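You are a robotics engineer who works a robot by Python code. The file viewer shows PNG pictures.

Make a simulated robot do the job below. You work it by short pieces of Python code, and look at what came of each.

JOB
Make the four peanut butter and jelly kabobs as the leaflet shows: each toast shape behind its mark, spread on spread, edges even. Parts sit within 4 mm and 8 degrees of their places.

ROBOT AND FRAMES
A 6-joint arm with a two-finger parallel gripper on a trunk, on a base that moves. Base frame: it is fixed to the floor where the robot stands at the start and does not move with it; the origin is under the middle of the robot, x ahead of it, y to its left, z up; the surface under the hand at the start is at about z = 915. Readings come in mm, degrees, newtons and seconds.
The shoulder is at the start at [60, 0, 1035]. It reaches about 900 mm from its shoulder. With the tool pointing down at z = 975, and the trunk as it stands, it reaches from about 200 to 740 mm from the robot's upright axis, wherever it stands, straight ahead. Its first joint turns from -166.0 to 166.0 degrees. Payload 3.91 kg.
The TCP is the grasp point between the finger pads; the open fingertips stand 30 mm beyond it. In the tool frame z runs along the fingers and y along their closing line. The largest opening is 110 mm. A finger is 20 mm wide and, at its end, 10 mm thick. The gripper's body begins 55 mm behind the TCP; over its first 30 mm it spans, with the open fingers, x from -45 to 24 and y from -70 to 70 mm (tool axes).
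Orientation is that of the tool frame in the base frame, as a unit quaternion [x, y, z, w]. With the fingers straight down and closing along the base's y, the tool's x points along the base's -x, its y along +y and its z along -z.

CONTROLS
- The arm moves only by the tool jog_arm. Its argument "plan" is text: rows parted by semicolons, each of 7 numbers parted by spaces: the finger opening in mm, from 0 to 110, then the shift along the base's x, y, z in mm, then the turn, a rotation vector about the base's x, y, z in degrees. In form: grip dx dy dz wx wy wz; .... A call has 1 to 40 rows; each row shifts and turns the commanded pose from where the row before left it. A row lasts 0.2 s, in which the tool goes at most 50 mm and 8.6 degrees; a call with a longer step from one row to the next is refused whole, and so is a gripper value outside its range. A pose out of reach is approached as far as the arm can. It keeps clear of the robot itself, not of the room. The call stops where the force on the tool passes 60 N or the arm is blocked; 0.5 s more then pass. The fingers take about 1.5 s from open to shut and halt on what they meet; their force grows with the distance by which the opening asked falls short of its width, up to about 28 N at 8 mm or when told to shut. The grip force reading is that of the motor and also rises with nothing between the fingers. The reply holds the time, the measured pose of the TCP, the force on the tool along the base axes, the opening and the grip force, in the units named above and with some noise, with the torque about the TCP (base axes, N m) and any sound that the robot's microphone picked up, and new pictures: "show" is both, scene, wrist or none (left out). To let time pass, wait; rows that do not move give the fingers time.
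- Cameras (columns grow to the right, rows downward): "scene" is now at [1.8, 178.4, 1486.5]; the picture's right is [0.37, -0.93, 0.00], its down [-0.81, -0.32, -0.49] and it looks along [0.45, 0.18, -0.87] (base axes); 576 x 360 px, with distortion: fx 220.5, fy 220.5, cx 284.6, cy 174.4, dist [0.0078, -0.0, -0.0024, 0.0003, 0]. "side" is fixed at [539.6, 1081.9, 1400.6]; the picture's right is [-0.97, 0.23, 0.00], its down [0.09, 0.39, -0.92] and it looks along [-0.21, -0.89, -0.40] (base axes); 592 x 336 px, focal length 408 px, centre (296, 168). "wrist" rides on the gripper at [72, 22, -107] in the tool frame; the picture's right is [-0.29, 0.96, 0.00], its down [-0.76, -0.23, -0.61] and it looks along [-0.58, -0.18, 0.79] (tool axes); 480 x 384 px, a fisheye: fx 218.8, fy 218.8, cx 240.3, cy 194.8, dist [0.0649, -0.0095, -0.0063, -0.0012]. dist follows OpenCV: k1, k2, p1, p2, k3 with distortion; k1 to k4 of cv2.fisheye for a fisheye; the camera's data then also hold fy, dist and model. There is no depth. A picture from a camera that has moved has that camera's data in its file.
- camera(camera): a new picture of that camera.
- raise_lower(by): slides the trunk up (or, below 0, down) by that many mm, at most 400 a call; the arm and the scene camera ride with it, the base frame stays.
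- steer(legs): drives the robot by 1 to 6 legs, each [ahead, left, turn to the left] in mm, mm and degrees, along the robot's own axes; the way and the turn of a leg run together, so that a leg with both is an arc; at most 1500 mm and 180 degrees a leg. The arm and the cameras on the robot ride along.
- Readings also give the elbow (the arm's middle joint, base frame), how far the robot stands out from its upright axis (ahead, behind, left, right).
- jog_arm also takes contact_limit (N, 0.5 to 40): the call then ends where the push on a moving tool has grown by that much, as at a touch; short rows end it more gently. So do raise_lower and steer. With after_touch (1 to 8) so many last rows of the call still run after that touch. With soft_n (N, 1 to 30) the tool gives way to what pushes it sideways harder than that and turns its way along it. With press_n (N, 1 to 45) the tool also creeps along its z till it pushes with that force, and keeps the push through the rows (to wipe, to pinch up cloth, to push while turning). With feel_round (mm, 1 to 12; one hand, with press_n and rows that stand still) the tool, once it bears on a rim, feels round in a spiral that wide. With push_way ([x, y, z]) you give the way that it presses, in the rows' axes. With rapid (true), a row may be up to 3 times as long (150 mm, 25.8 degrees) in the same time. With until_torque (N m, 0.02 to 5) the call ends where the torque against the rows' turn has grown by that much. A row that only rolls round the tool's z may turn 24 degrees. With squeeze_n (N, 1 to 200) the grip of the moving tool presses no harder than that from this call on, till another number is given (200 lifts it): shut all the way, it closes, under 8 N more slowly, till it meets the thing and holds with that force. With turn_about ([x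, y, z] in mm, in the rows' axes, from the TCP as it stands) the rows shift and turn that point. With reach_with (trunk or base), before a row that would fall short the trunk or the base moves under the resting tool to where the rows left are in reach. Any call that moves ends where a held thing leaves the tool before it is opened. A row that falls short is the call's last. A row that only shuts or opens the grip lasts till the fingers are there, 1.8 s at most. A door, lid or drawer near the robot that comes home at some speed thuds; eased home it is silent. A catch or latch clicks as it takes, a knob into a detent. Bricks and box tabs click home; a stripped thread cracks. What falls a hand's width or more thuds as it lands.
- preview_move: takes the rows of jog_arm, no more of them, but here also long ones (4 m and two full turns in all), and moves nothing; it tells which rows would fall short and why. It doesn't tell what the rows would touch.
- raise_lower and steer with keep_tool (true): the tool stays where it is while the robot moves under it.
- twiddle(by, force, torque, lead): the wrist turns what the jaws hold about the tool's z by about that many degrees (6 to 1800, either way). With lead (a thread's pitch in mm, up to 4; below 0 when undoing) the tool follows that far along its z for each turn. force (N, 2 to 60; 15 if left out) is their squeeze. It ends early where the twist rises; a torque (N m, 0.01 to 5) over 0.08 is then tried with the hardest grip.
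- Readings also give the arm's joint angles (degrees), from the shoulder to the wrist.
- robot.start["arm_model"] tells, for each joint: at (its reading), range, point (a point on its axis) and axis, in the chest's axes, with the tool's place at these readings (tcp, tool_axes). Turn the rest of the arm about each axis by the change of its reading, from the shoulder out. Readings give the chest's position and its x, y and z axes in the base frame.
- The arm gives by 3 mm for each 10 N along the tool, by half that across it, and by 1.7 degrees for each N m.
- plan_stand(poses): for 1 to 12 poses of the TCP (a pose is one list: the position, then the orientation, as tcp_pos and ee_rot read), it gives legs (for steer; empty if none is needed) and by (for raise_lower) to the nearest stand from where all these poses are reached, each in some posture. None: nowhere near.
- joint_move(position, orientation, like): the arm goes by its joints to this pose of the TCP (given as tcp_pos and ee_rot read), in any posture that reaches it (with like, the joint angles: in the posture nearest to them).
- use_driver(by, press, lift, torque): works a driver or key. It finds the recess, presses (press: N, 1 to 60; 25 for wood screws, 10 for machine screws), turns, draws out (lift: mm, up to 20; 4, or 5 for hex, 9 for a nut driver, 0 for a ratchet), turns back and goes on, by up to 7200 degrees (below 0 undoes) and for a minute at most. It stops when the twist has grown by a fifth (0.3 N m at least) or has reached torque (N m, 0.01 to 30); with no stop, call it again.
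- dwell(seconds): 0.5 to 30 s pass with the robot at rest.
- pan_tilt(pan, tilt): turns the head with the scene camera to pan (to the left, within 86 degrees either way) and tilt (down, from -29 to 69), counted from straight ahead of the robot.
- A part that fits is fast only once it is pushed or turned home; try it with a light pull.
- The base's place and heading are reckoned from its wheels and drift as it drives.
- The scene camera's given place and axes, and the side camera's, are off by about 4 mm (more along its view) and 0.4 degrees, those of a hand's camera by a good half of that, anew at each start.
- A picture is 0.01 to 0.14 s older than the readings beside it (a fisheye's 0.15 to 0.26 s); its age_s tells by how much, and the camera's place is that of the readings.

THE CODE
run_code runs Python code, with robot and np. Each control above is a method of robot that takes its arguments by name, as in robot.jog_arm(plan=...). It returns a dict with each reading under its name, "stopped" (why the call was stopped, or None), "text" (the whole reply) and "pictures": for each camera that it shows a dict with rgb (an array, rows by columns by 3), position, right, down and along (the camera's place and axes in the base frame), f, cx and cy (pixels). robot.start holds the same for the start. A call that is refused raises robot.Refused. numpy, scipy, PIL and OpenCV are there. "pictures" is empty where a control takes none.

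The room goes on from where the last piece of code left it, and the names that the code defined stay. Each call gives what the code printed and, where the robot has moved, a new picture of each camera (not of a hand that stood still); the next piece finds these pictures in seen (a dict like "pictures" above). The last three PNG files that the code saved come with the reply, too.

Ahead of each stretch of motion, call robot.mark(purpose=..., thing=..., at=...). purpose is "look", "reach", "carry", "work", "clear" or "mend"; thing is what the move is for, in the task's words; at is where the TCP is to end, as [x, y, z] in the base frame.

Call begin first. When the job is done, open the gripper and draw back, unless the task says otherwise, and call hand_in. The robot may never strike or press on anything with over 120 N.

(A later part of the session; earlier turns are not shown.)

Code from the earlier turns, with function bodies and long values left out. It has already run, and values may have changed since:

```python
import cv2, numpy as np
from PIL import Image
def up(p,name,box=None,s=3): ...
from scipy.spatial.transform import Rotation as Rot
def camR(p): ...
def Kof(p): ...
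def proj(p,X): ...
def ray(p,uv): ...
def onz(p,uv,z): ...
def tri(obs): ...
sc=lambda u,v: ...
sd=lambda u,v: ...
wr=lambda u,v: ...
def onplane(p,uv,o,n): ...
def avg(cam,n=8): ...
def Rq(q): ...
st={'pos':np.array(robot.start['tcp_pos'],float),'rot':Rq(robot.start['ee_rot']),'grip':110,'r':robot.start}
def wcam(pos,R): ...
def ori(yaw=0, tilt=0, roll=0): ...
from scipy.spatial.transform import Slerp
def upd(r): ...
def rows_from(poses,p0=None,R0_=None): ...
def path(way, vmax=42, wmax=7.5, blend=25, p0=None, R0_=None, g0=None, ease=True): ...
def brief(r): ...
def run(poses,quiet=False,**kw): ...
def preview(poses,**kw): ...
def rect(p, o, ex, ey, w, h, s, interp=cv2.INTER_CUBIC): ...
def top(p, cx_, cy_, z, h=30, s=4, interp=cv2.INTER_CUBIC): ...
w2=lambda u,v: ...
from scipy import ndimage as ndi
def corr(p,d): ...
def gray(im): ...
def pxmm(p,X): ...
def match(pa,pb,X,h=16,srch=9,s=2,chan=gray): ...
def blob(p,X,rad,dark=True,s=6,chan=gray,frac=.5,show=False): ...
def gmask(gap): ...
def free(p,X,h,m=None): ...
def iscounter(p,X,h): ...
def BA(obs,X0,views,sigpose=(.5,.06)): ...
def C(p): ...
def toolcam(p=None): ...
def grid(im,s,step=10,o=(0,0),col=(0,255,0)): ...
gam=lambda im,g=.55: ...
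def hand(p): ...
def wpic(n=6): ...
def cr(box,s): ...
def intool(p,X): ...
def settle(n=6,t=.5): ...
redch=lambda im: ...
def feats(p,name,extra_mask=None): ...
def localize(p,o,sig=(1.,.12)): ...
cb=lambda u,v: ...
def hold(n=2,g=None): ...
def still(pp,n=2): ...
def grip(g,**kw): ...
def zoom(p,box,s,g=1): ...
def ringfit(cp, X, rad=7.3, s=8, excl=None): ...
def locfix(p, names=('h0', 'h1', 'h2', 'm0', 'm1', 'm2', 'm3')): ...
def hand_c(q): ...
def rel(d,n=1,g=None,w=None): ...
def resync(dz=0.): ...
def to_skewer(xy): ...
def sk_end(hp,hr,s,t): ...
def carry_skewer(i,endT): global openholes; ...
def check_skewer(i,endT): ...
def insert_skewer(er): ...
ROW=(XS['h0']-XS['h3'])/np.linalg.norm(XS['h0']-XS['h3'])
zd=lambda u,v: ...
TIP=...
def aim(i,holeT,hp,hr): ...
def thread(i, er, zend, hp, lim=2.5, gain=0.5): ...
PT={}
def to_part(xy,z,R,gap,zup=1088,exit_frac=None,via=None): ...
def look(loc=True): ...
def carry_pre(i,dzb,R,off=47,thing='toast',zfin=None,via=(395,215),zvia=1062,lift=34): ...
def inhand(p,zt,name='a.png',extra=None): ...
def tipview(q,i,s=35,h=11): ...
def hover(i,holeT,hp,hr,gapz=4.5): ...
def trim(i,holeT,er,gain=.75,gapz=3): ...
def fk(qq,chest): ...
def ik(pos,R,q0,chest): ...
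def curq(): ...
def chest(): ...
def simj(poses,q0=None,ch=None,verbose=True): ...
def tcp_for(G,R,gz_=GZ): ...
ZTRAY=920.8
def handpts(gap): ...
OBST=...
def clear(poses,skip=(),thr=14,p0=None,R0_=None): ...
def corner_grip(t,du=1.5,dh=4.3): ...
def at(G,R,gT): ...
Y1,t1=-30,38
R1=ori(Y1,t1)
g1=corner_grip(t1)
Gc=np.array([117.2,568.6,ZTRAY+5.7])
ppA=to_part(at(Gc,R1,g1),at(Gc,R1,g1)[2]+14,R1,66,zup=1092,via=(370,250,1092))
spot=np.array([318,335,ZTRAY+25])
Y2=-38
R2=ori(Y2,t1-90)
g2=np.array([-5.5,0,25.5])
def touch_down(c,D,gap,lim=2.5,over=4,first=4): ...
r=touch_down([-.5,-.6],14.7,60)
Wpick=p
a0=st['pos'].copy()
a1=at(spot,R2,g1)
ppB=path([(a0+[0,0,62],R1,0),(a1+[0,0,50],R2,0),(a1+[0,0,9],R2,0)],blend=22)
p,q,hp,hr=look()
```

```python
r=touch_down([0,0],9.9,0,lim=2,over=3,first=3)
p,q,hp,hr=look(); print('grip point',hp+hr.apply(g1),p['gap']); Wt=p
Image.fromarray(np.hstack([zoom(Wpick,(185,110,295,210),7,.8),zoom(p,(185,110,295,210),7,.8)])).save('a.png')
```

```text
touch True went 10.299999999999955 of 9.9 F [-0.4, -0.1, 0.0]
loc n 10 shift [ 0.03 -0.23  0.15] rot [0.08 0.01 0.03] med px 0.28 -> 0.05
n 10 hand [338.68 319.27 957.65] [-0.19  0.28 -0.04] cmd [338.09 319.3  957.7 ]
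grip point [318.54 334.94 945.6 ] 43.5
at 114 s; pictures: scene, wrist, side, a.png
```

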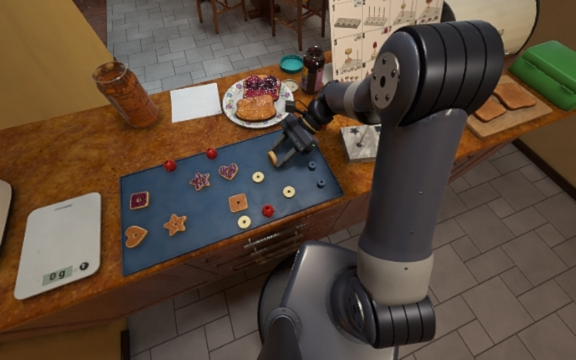

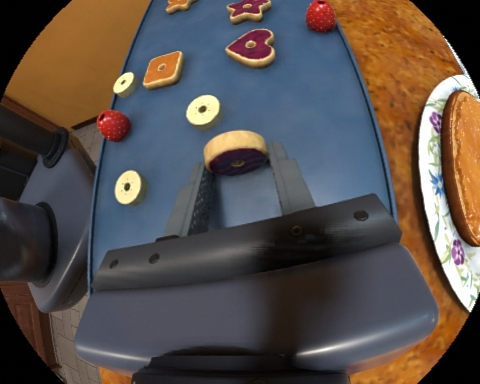

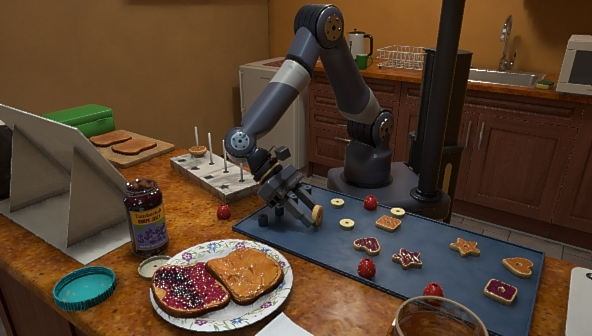

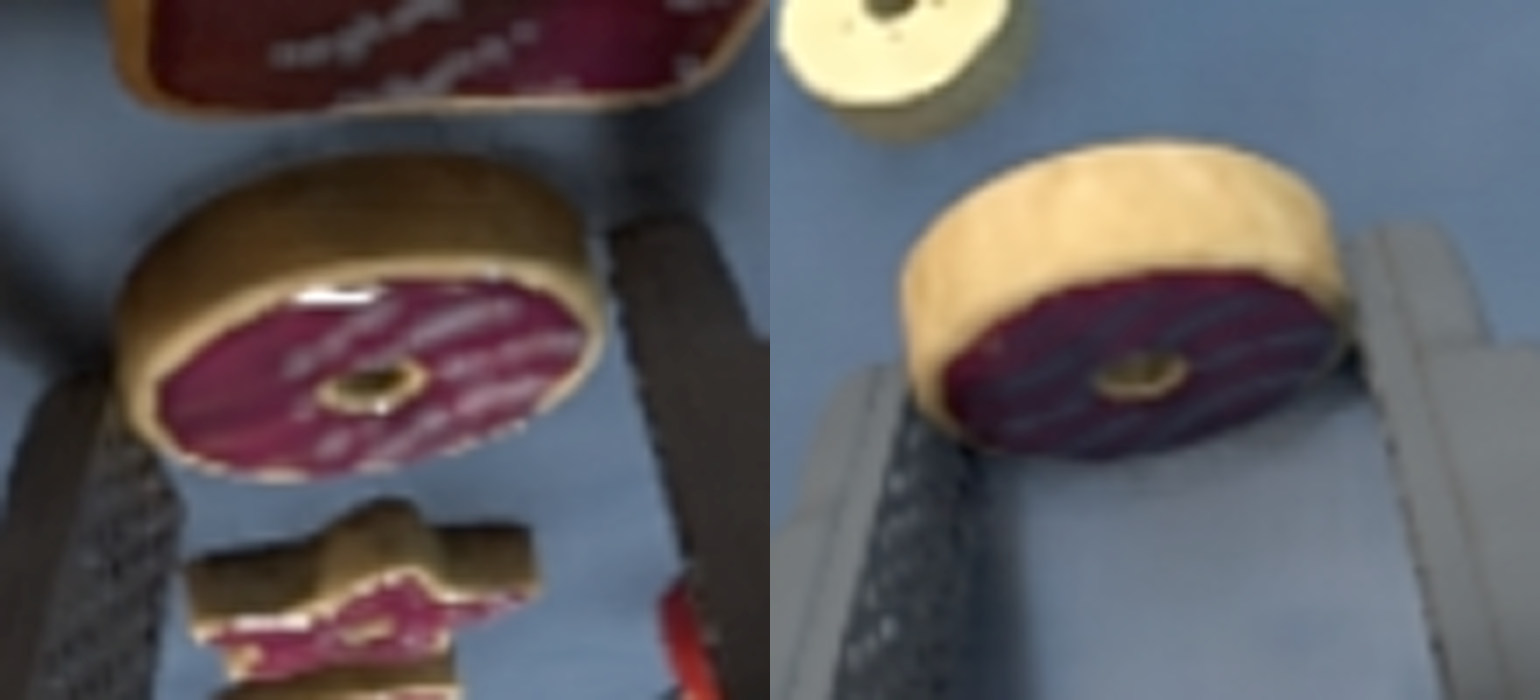

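```python
robot.mark(purpose='clear',thing='round jelly toast',at=st['pos'].tolist())
run(hold(1,50)+hold(1,55)+hold(3,63))
p,q,hp,hr=look(); Ws=p; qs=q
Sb=avg('scene',4); Db=avg('side',4)
Image.fromarray(np.hstack([zoom(p,(185,110,295,210),7,.8),zoom(Db,(295,190,345,240),14)])).save('a.png')
```

```text
t 115.3 pos [336.9, 318.5, 957.5] F [0.2, 0.0, -0.4] T [0.05, 0.01, -0.01] gap 63.2 gf 0.1 stop None J [-28.2, 42.4, 0.0, 88.0, 47.1, 81.2, 44.7]
  | mean force: [-0.09, 0.19, 0.12]
  | joints allow a turn about the tool's z of: [120.0, -210.0]
  err [-1.19 -0.8  -0.2 ] [0.2  0.25 0.16]
loc n 10 shift [ 0.06 -0.55 -0.13] rot [0.04 0.01 0.05] med px 0.3 -> 0.04
n 10 hand [338.88 318.63 957.53] [ 0.23  0.29 -0.01] cmd [338.09 319.3  957.7 ]
at 115 s; pictures: scene, wrist, side, a.png
```

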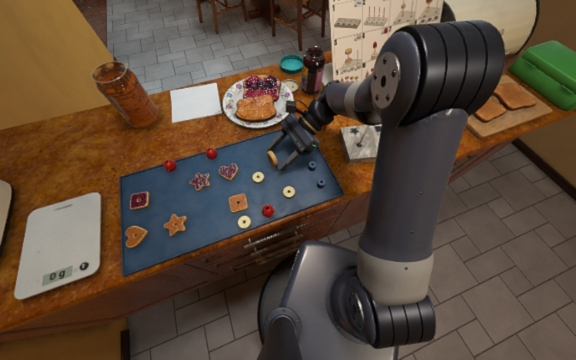

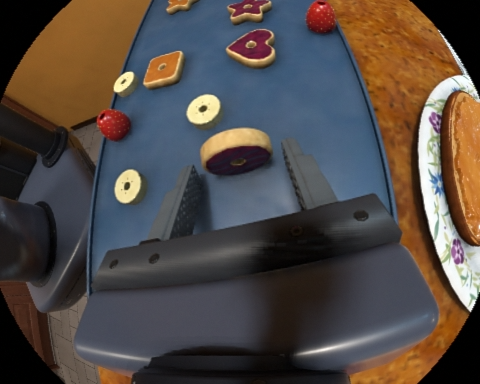

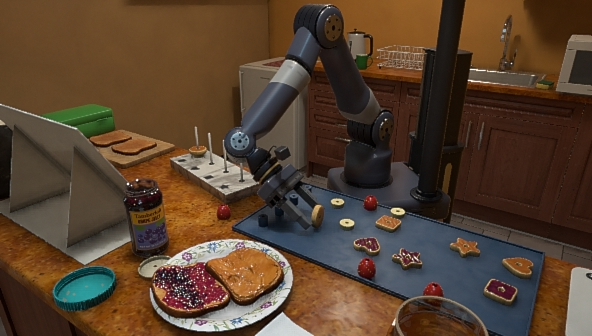

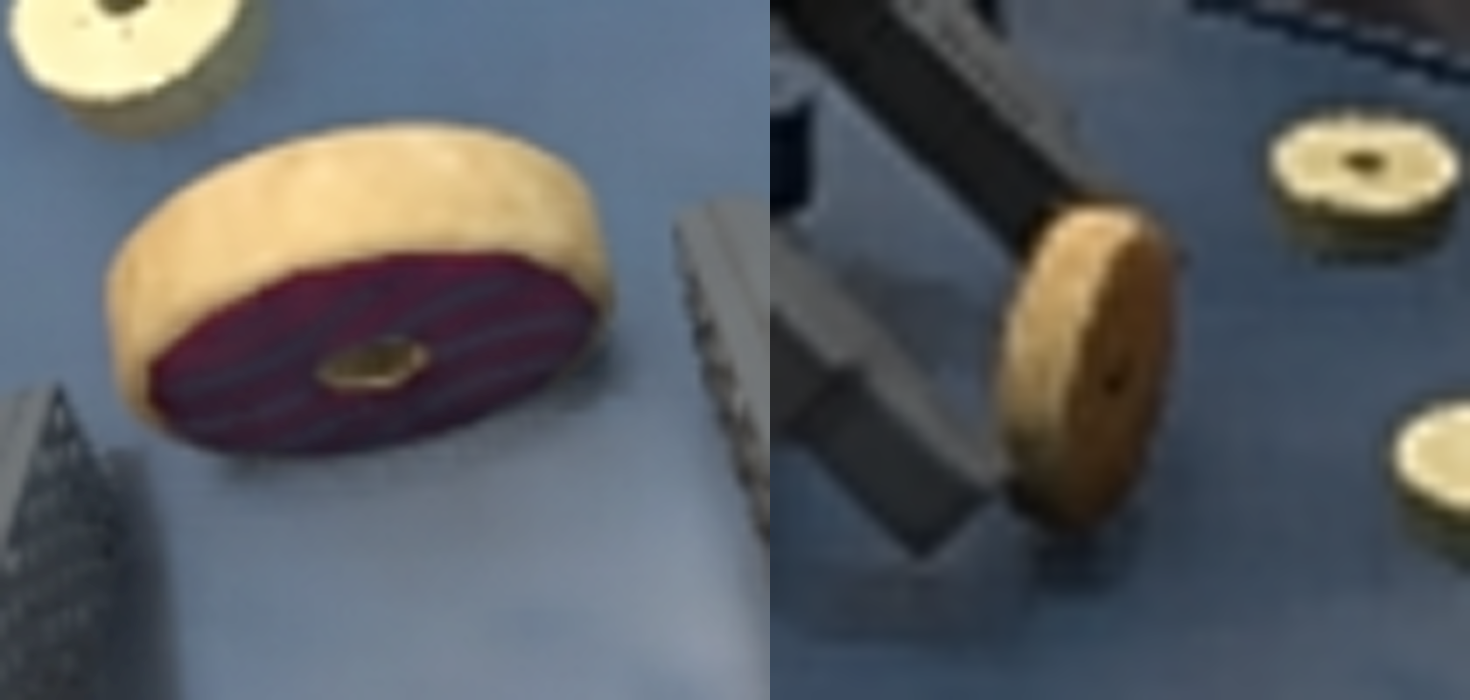

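```python
def seg_contour(p,box,s=6,fn=None,seed=None):
    im=cv2.resize(p['rgb'][box[1]:box[3],box[0]:box[2]],None,fx=s,fy=s,interpolation=cv2.INTER_CUBIC).astype(np.float32)
    v=(im[...,0]-.5*im[...,1]-.5*im[...,2]) if fn is None else fn(im)
    m=ndi.binary_fill_holes(v>0); m=ndi.binary_opening(m,iterations=2); lab,k=ndi.label(m)
    sd_=((np.array(seed)-box[:2]+.5)*s).astype(int); m=lab==lab[sd_[1],sd_[0]]
    c=max(cv2.findContours(m.astype(np.uint8),cv2.RETR_EXTERNAL,cv2.CHAIN_APPROX_NONE)[0],key=len)[:,0,:]
    return (c[::4]+.5)/s-.5+box[:2]
def prism_pts(poly,T,pos,R,bev=1.2):
    # poly in the part's xy, z along its normal (+ = spread side); returns rings
    poly=np.array(poly,float); tg=np.roll(poly,-1,0)-np.roll(poly,1,0); nn=np.stack([tg[:,1],-tg[:,0]],1); nn/=np.linalg.norm(nn,axis=1)[:,None]
    rings=[np.c_[poly-nn*b,np.full(len(poly),z)] for z,b in((-T/2,bev),(-T/2+bev,0),(T/2-bev,0),(T/2,bev))]
    return [R.apply(r_)+pos for r_ in rings]
def sil_dist(q,rings,U,box,s=8):
    m=np.zeros(((box[3]-box[1])*s,(box[2]-box[0])*s),np.uint8); uv=[((proj(q,r_)-box[:2]+.5)*s-.5) for r_ in rings]
    f=lambda a:np.round(a*16).astype(np.int32)
    for a in uv: cv2.fillPoly(m,[f(a)],1,shift=4)
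    for a,b in zip(uv[:-1],uv[1:]):
        for i in range(len(a)): cv2.fillConvexPoly(m,f(np.array([a[i-1],a[i],b[i],b[i-1]])),1,shift=4)
    d=(cv2.distanceTransform(1-m,cv2.DIST_L2,5)-cv2.distanceTransform(m,cv2.DIST_L2,5))/s
    w=(U-box[:2]+.5)*s-.5; return ndi.map_coordinates(ndi.gaussian_filter(d,1.5),[w[:,1],w[:,0]],order=1,mode='nearest')+.5/s
def overlay(p,q,rings,box,s=7,U=None,which=(0,3)):
    im=zoom(p,box,s,.8).copy()
    for k in which: cv2.polylines(im,[np.round(((proj(q,rings[k])-box[:2]+.5)*s-.5)*16).astype(np.int32)],True,(0,255,0) if k==3 else (0,255,255),1,cv2.LINE_AA,4)
    if U is not None:
        for u in U[::2]: cv2.circle(im,tuple(((u-box[:2]+.5)*s-.5).round().astype(int)),1,(255,0,0),-1)
    return im
def lm(f,x0,steps,it=10,fs=.5):
    x=np.array(x0,float); steps=np.array(steps,float)
    for k in range(it):
        r_=f(x); J=np.stack([(f(x+np.eye(len(x))[i]*steps[i])-f(x-np.eye(len(x))[i]*steps[i]))/(2*steps[i]) for i in range(len(x))],1)
        w=1/(1+(r_/(fs*(4 if k<3 else 1)))**2); dx=-np.linalg.solve(J.T@(J*w[:,None])+1e-3*np.eye(len(x)),J.T@(w*r_)); x+=dx
        if k>3 and np.abs(dx/steps).max()<.1: break
    return x,np.median(np.abs(f(x)))
circ=lambda r_:np.array([[r_*np.cos(a),r_*np.sin(a)] for a in np.linspace(0,2*np.pi,60,endpoint=False)])
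def standR(Y,lean=0,spin=0): return Rot.from_euler('z',Y,degrees=True)*Rot.from_euler('y',90+lean,degrees=True)*Rot.from_euler('z',spin,degrees=True)
box=np.array([185,110,295,210]); U=seg_contour(Ws,box,seed=(237,140),fn=lambda im:im[...,0]-im[...,1]+9)
f=lambda x: sil_dist(qs,prism_pts(circ(x[4]),x[3],[x[0],x[1],ZTRAY+x[4]],standR(x[2])),U,box)
x,res=lm(f,[317,336,Y2,12,25],[.3,.3,.7,.3,.3]); print(x,res)
hole=onz(qs,[cr((185,110),7)(373,364)],ZTRAY+x[4])[0]; print('hole',hole,'model',np.array([x[0],x[1],ZTRAY+x[4]])+standR(x[2]).apply([0,0,x[3]/2]))
Image.fromarray(overlay(Ws,qs,prism_pts(circ(x[4]),x[3],[x[0],x[1],ZTRAY+x[4]],standR(x[2])),box,9,U)).save('a.png')
```

```text
[318.33 334.76 -39.92  14.98  25.21] 0.49506938
hole [322.38 331.67 946.01] model [324.07 329.95 946.01]
at 115 s; pictures: a.png
```

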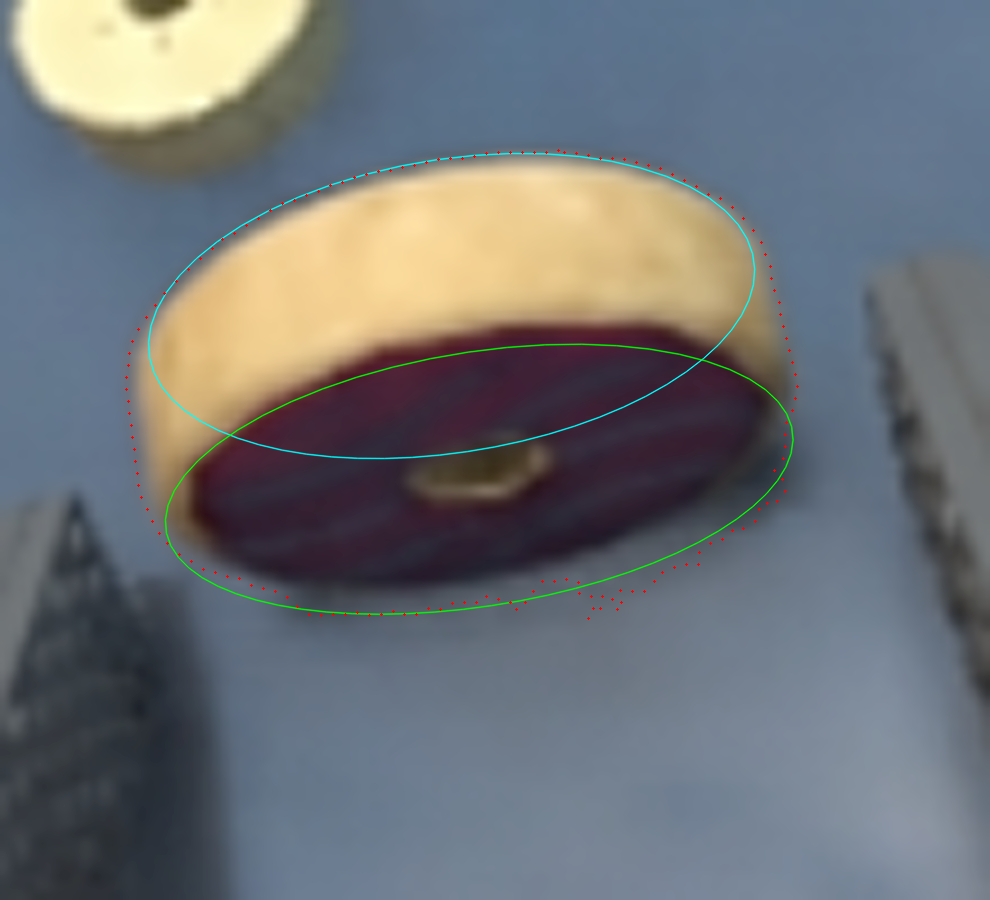

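```python
def swing(G,Y,ta,tb,gb,gap,hp,hr,n=None):
    off=hp-st['pos']; ga=hr.inv().apply(np.array(G)-hp); ga[1]=0
    n=n or int(np.ceil(abs(tb-ta)/7.6+1.2)); v=np.ones(n); v[0]=.5; v[-1]=.35; v[-2]=.7; fs=np.cumsum(v)/v.sum()
    Y0=np.degrees(np.arctan2(*st['rot'].apply([0,1,0])[[1,0]]))-90; Y0=Y+((Y0-Y+180)%360-180)
    return [(at(G,ori(Y0+(Y-Y0)*f,ta+(tb-ta)*f),ga+(gb-ga)*f)-off*(1-.5*f),ori(Y0+(Y-Y0)*f,ta+(tb-ta)*f),gap) for f in fs]
Gs=np.array([317.8,335.5,945.9]); Y2=-38.5
ppC=swing(Gs,Y2,t1-90,45,g2,67,hp,hr); simj(ppC); clear(ppC,skip=('Jci',))
robot.mark(purpose='reach',thing='round jelly toast',at=ppC[-1][0].tolist())
run(still(ppC,3)); p,q,hp,hr=look(); print('toast in tool',hr.inv().apply(Gs-hp),'want',g2)
Image.fromarray(overlay(p,q,prism_pts(circ(25),12,Gs,standR(Y2)),np.array([185,105,295,215]),8)).save('a.png')
```

```text
end [-74.  40.  88. -42.  78. 131.] min [-74.  28.  88. -42.  61.  45.] max [-28.  42.  91.  47.  81. 131.] maxstep [4. 3. 1. 9. 5. 9.] 
 clear {'tray_body': (36.3,), 'tray_finger': (10.8,)}
t 118.8 pos [298.8, 350.0, 959.9] F [0.3, 0.2, 0.0] T [-0.01, 0.0, 0.0] gap 67.2 gf 0.1 stop None J [-73.9, 39.3, 0.0, 88.3, -41.9, 77.2, 131.7]
  | mean force: [0.16, 0.06, 0.14]
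  | joints allow a turn about the tool's z of: [40.0, -300.0]
  err [-1.45  0.52 -0.23] [ 0.3   0.03 -0.32]
n 0 hand [299.36 349.19 959.92] [ 0.32  0.04 -0.19] cmd [300.25 349.48 960.13]
toast in tool [-6.42  0.79 26.12] want [-5.5  0.  25.5]
at 119 s; pictures: scene, wrist, side, a.png
```

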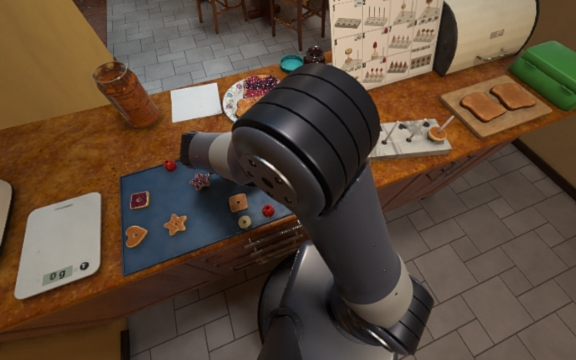

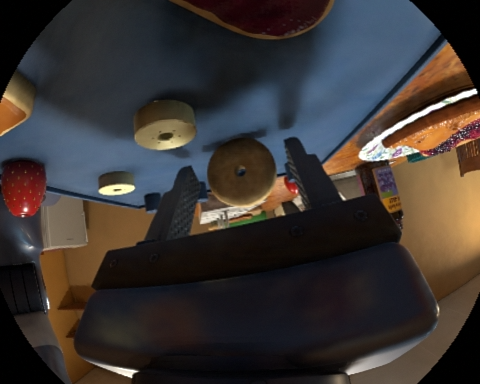

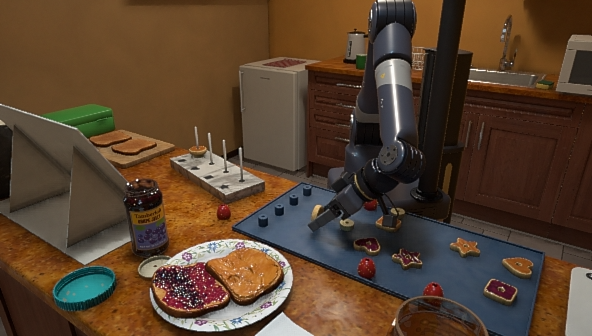

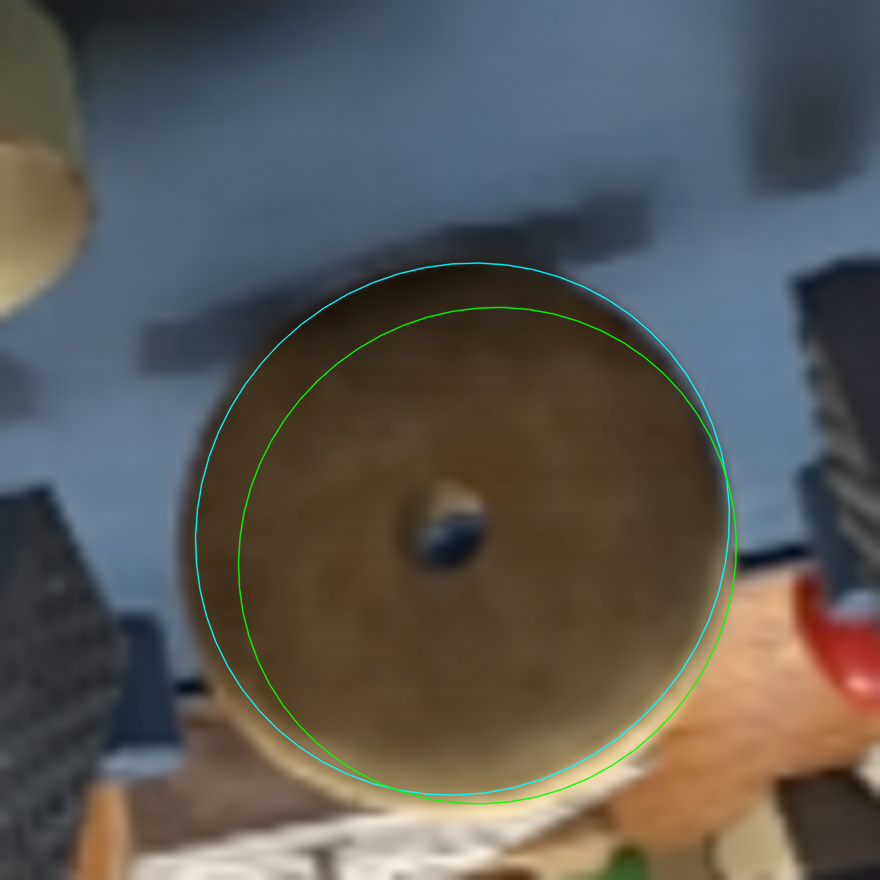

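```python
hd=lambda Y:np.array([np.cos(np.radians(Y)),np.sin(np.radians(Y)),0])
run(rel(hd(Y2)*1.3,1,g=58),quiet=True); run(hold(1,0)+hold(2,0),squeeze_n=3)
p,q,hp,hr=look(); print('toast in tool',hr.inv().apply(Gs-hp)); Wg2=p
Rin=hr.inv()*standR(Y2); Gin=hr.inv().apply(Gs-hp)
Image.fromarray(overlay(p,q,prism_pts(circ(25),12,Gs,standR(Y2)),np.array([185,105,295,215]),8,which=(1,2))).save('a.png')
```

```text
t 122.8 pos [300.5, 348.7, 960.8] F [-1.1, -0.2, 1.9] T [-0.06, 0.02, -0.03] gap 43.2 gf 3.2 stop None J [-73.8, 39.5, 0.0, 88.1, -41.8, 77.4, 131.3]
  | mean force: [0.04, 0.08, 0.23]
  | joints allow a turn about the tool's z of: [40.0, -300.0]
  err [-0.77  0.03  0.67] [-0.18  0.2  -0.28]
n 0 hand [301.95 350.22 958.77] [-0.05  0.29 -0.13] cmd [301.27 348.67 960.13]
toast in tool [-6.23 -1.55 24.33]
at 123 s; pictures: scene, wrist, side, a.png
```

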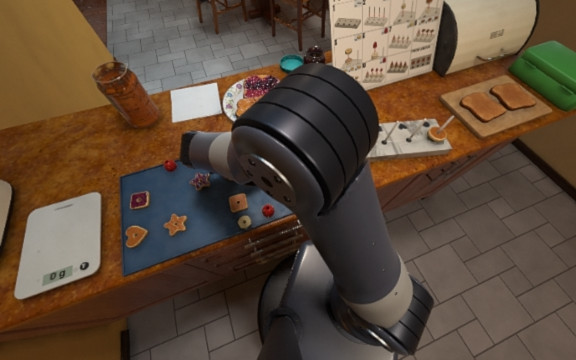

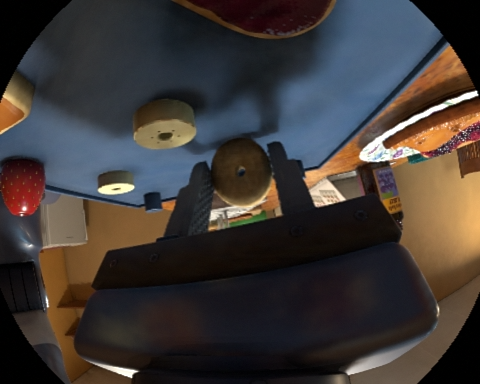

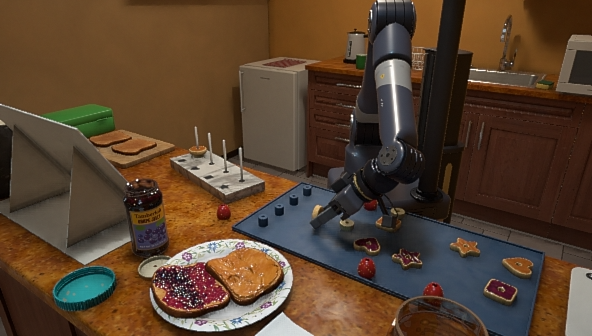

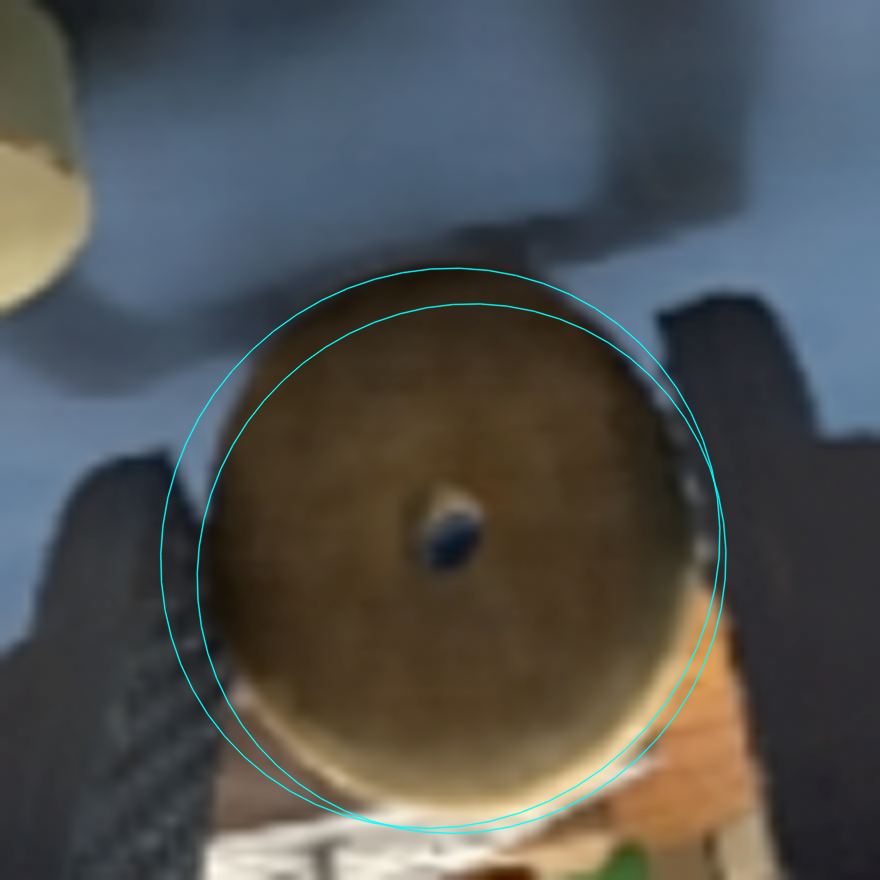

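```python
YS=27.8; R4=ori(YS-180,-45); g2n=np.array([-6.0,-.4,25.2])
def carry_flipped(i,R4,gT,thing,via=(410,165,1112),offv=None,lift=62,fvia=.7):
    offv=-hd(YS)*34+ROW*16 if offv is None else offv
    a3=st['pos'].copy(); R3=st['rot']; a4=at(np.array([*TIP[i][:2],1052.])+offv,R4,gT)
    way=[(a3+[0,0,lift],R3,0),(np.array(via,float),Slerp([0,1],Rot.concatenate([R3,R4]))(fvia),0),(a4+offv/np.linalg.norm(offv)*15+ROW*25+[0,0,16],R4,0),(a4,R4,0)]
    pp=path(way,blend=22,vmax=40); simj(pp); clear(pp,skip=('Jci',)); return pp
pp=carry_flipped(3,R4,g2n,'round jelly toast')
r=preview(pp)
if 'every row' in r['text']:
    robot.mark(purpose='carry',thing='round jelly toast',at=at([*TIP[3][:2],975],R4,g2n).tolist())
    run(still(pp,3)); p,q,hp,hr=look(); G=hp+hr.apply(g2n); print('toast',G)
    Image.fromarray(np.hstack([grid(gam(top(q,G[0],G[1],G[2]+6,35,11),.8),11,5),tipview(q,3)])).save('a.png')
```

```text
end [27. 17. 98. 51. 48. 95.] min [-74.  -2.  85. -42.  41.  95.] max [ 27.  40. 108.  51.  83. 150.] maxstep [ 9.  4.  3. 11.  4. 10.] 
 clear {'tray_body': (45.8,)}
every row is in reach
t 128.9 pos [516.8, -100.6, 1073.2] F [0.2, 0.6, 0.1] T [0.01, 0.01, -0.01] gap 43.2 gf 3.0 stop None J [27.1, 17.0, 0.0, 98.9, 52.0, 47.3, 94.0]
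  | mean force: [0.05, -0.03, -0.28]
  | joints allow a turn about the tool's z of: [70.0, -260.0]
  err [-0.99 -0.9  -0.86] [-0.1  -0.45 -0.09]
loc n 38 shift [-1.64 -0.13  0.66] rot [0.04 0.07 0.11] med px 0.44 -> 0.14
n 38 hand [ 517.89 -101.25 1074.32] [-0.22 -0.48 -0.1 ] cmd [ 517.79  -99.7  1074.06]
toast [ 529.91  -94.67 1052.33]
at 129 s; pictures: scene, wrist, side, a.png
```

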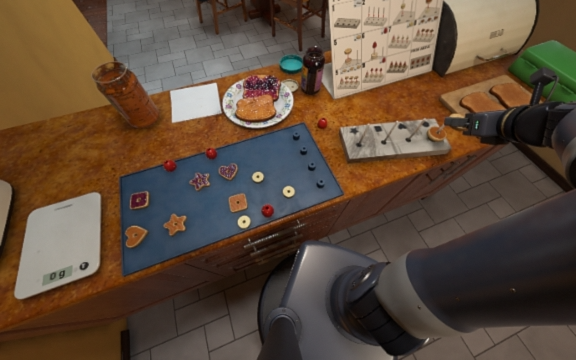

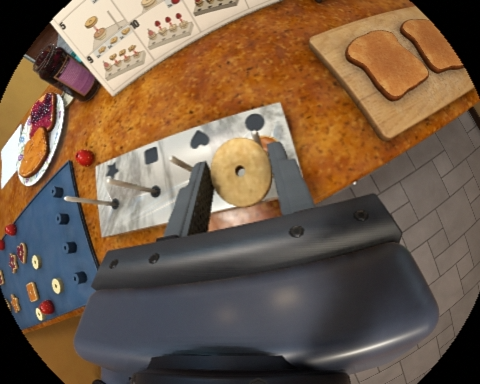

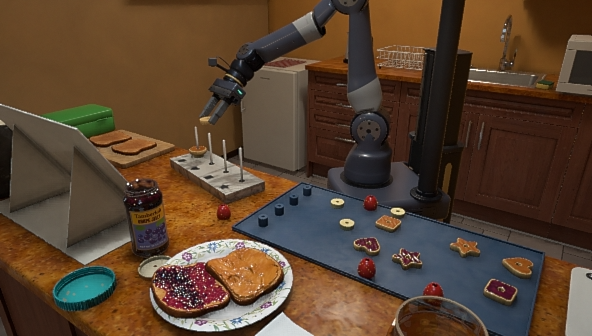

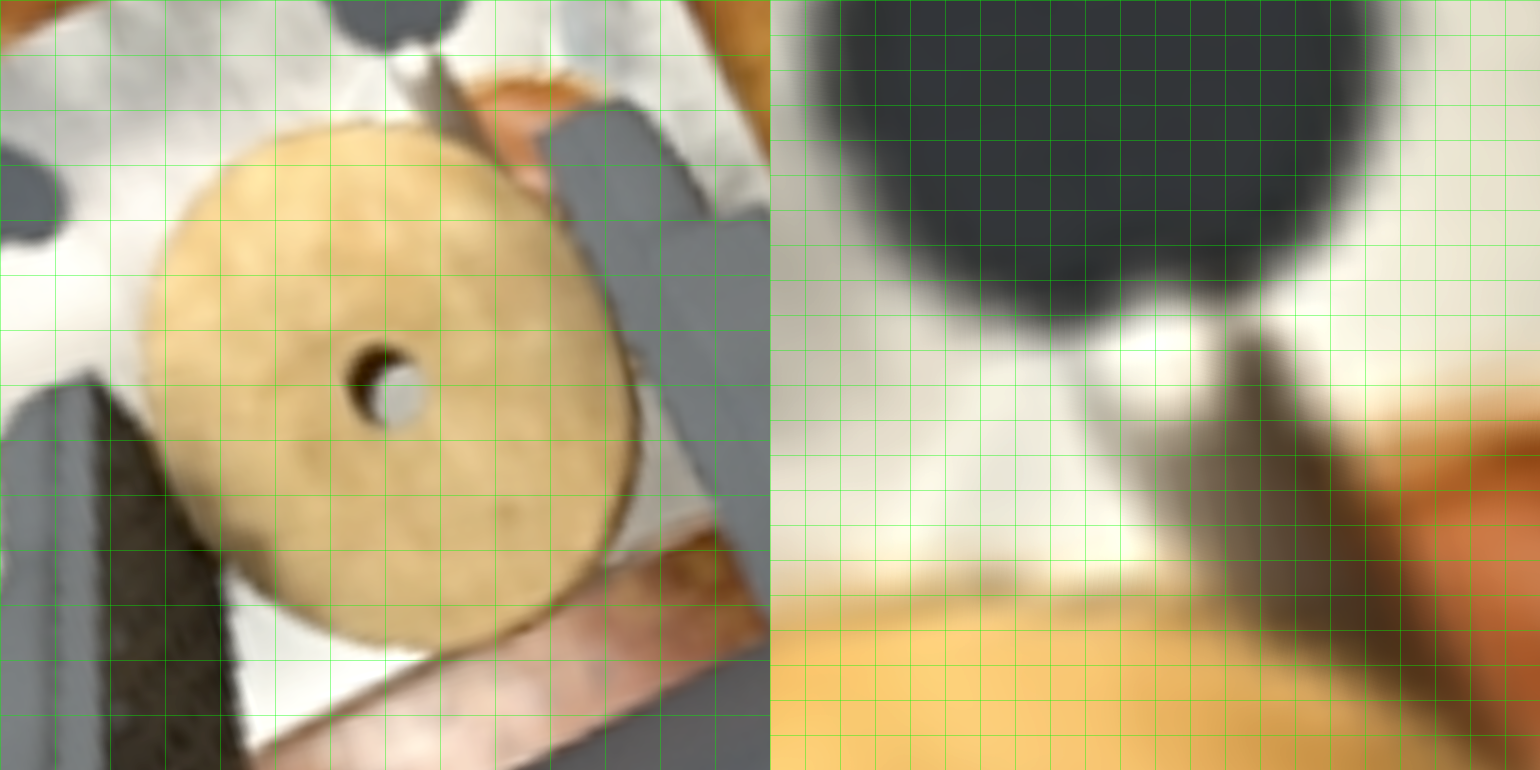

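```python
Db=avg('side',4)
holeT=hr.inv().apply(G-[0,0,6]-hp); print(holeT)
TIP0={k:v.copy() for k,v in TIP.items()}
TIP[3]=TIP0[3]+[.7,-.1,0]
p,q,hp,hr,er=hover(3,holeT,hp,hr)
G=hp+hr.apply(g2n); Db=avg('side',4)
Image.fromarray(np.hstack([grid(gam(top(q,G[0],G[1],G[2]+6,35,11),.9),11,5),zoom(Db,(175,105,230,160),14)])).save('a.png')
```

```text
[-10.27  -0.44  29.42]
tip - hole [ 37.95   3.25 -10.83]
loc n 37 shift [-1.22 -0.86  0.93] rot [0.01 0.08 0.05] med px 0.52 -> 0.1
n 37 hand [ 556.95  -98.13 1067.18] [-0.24 -0.5  -0.1 ] cmd [ 555.74  -96.45 1067.73]
tip - hole [-1.12  0.14 -3.7 ]
at 130 s; pictures: scene, wrist, side, a.png
```

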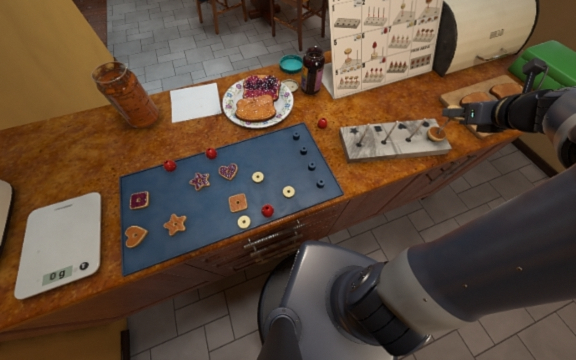

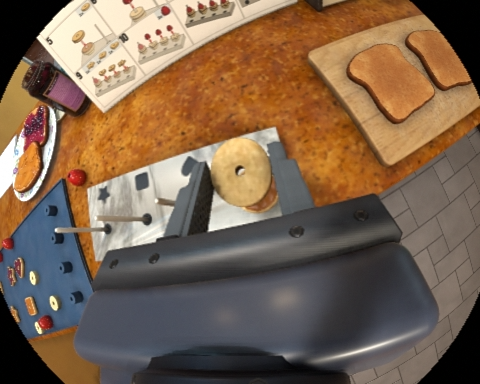

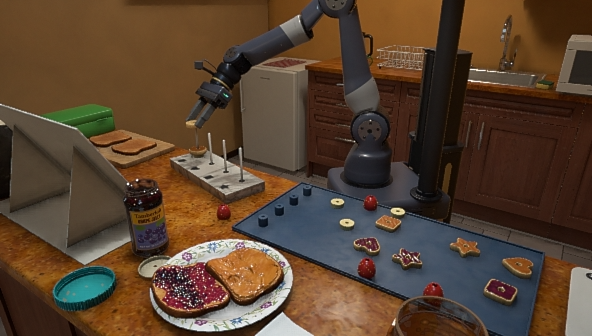

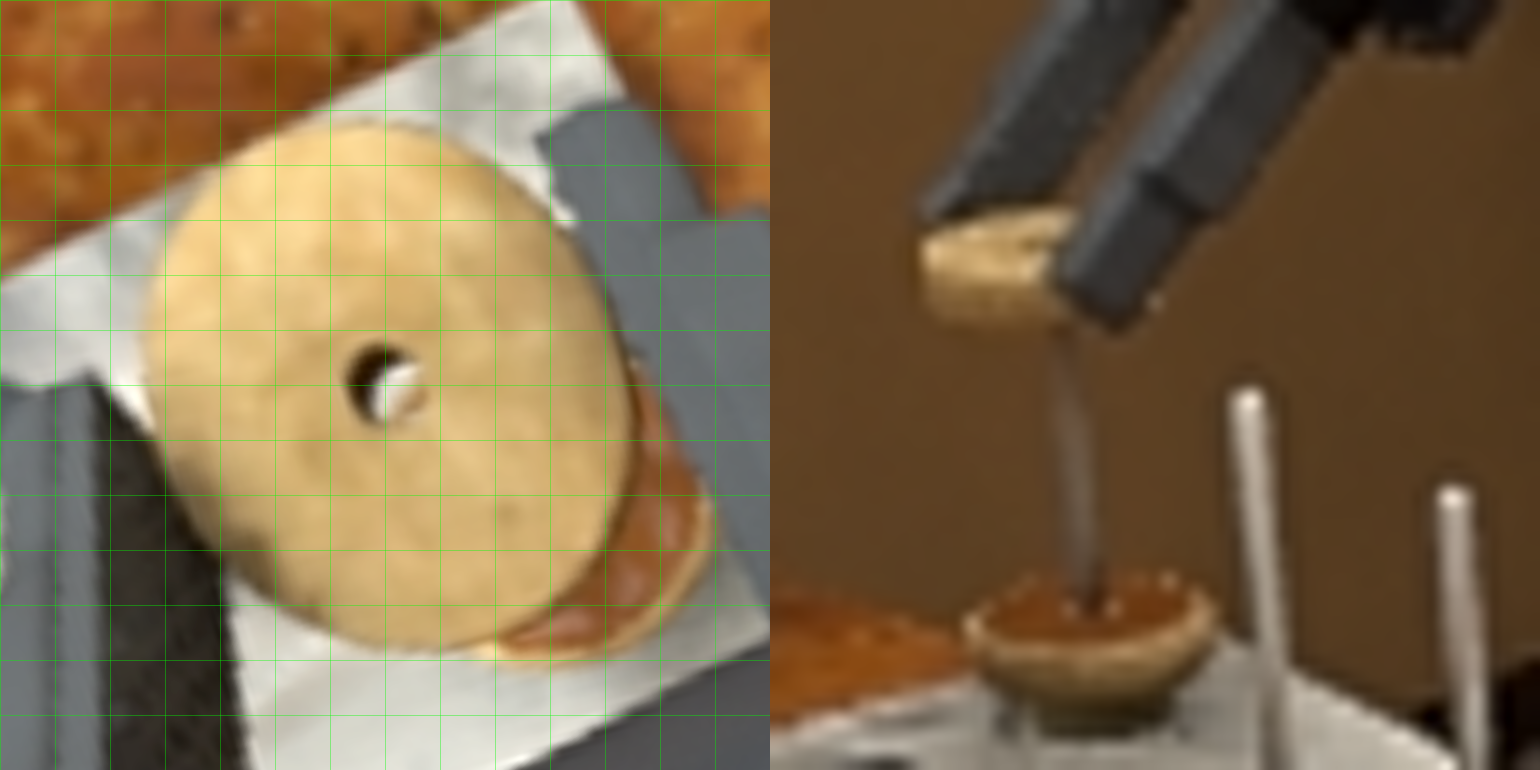

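```python
und=(hp+hr.apply(holeT))[2]
r=thread(3,er,hp[2]-(und-968.0),hp,gain=.6)
p,q,hp,hr=look(); G=hp+hr.apply(g2n); print(G); Db=avg('side',4)
Image.fromarray(np.hstack([grid(gam(top(q,G[0],G[1],G[2]+6,35,11),.9),11,5),zoom(Db,(175,115,230,170),14)])).save('a.png')
```

```text
t 134.8 pos [553.2, -97.9, 998.4] F [0.4, 0.0, 0.5] T [-0.03, -0.01, 0.03] gap 43.2 gf 3.5 stop stopped in row 18: the force on the tool changed by as much as was asked; the commanded pose now lies on the row's line, as far along as the tool got J [24.5, 28.9, 0.0, 97.9, 61.7, 39.8, 82.8]
  | joints allow a turn about the tool's z of: [90.0, -250.0]
  | stopped in row 18: the force on the tool changed by as much as was asked; the commanded pose now lies on the row's line, as far along as the tool got
  err [0. 0. 0.] [0. 0. 0.]
loc n 30 shift [-0.67 -1.16  0.87] rot [-0.03  0.08  0.04] med px 0.56 -> 0.15
n 30 hand [555.28 -98.94 999.27] [ 0.17 -0.21 -0.11] cmd [555.07 -96.36 998.4 ]
[567.2  -92.22 977.27]
at 135 s; pictures: scene, wrist, side, a.png
```

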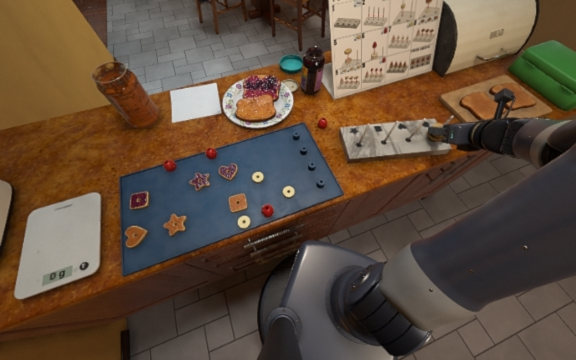

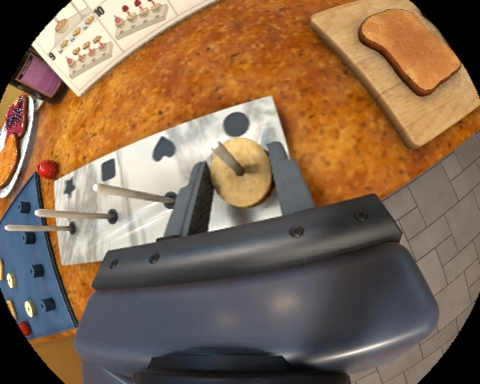

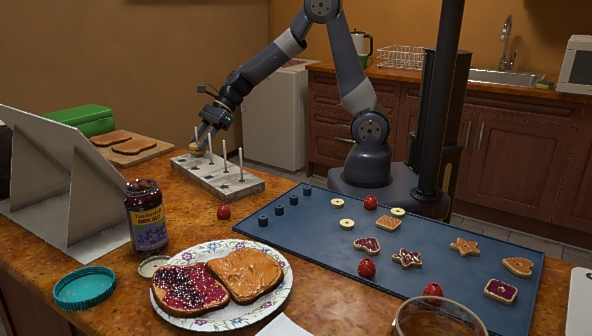

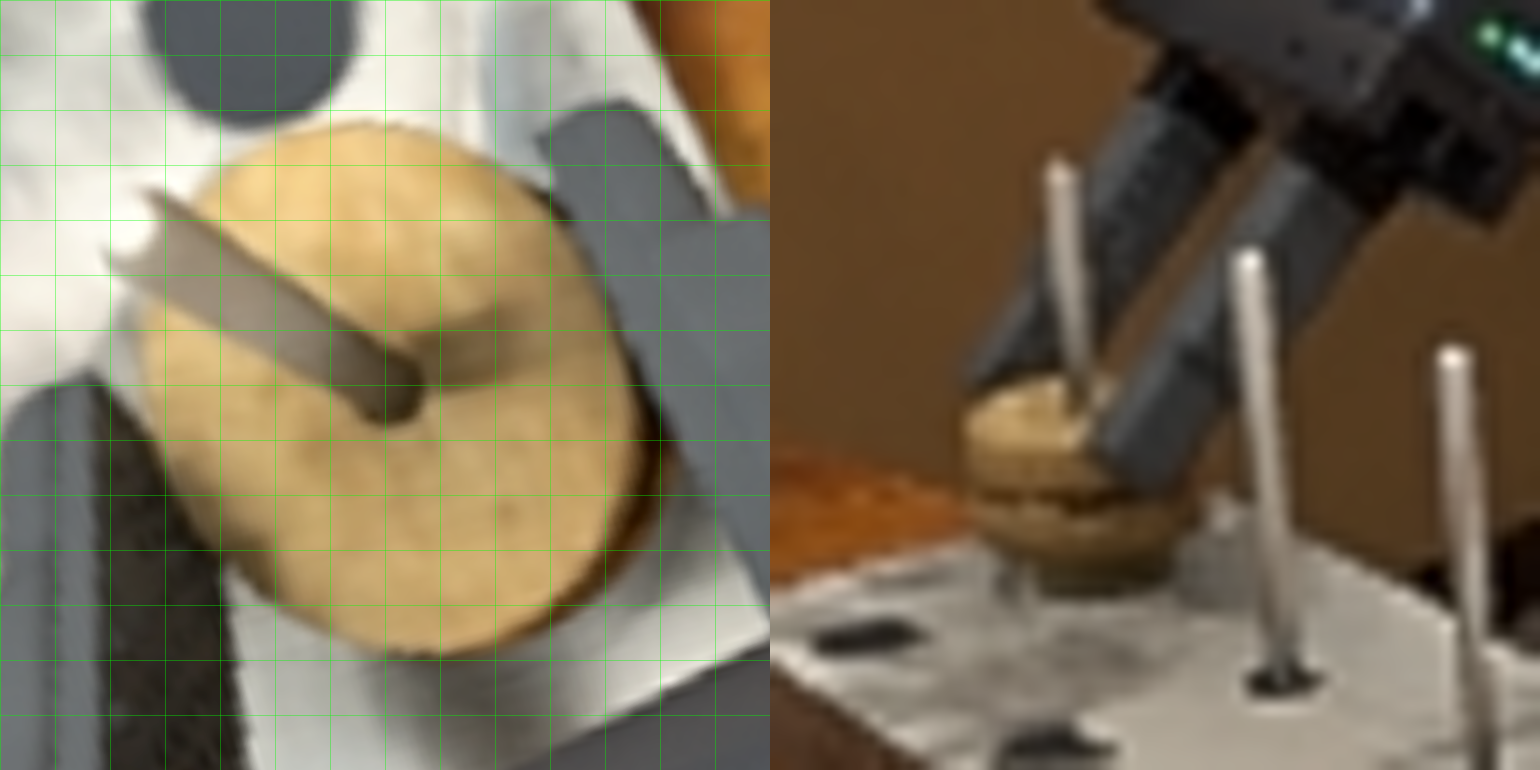

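```python
robot.mark(purpose='clear',thing='round jelly toast',at=(st['pos']+[0,0,80]).tolist())
run(hold(1,52)+hold(1,64),quiet=True)
for k in('PBci','Jci'): OBST.pop(k,None)
p0=st['pos'].copy(); b=PT['r1']; g=np.array([b[0],b[1],984.])
pp=path([(p0+[0,0,88],R4,64),(np.array([515,10,1105]),ori(-85,-25),56),(np.array([505,150,1100]),ori(-18,-5),48),(g+[0,0,55],ori(28),48),(g,ori(28),48)],blend=18,vmax=42,wmax=8)
print(len(pp)); simj(pp); clear(pp,skip=('r1',),thr=20); r=preview(pp)
if 'every row' in r['text']:
    robot.mark(purpose='reach',thing='strawberry',at=[b[0],b[1],950])
    run(still(pp,3)); p,q,hp,hr=look(); Db=avg('side',4)
    Image.fromarray(np.hstack([zoom(p,(195,110,285,200),9,.8),zoom(Db,(172,115,227,173),14)[:810]])).save('a.png')
```

```text
29
 end [-28.  40.  71.  -0.  69.   0.] min [-28.  21.  66.  -0.  40.   0.] max [ 24.  40.  98.  62.  89. 100.] maxstep [3. 4. 3. 6. 5. 8.] 
 clear {'tray_body': (89.0,)}
every row is in reach
t 142.9 pos [511.7, 241.6, 984.0] F [-0.2, 0.4, 0.5] T [-0.02, 0.0, 0.0] gap 47.7 gf 0.3 stop None J [-28.0, 39.2, 0.0, 71.3, 0.1, 69.7, -0.1]
  | mean force: [0.01, -0.04, -0.31]
  | joints allow a turn about the tool's z of: [170.0, -170.0]
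  err [-1.37  1.47  0.  ] [-0.17  0.19 -0.12]
loc n 15 shift [ 1.07 -1.49  0.93] rot [ 0.05  0.07 -0.02] med px 1.13 -> 0.13
n 15 hand [511.75 240.47 984.18] [-0.09  0.42  0.03] cmd [513.07 240.13 984.  ]
at 143 s; pictures: scene, wrist, side, a.png
```

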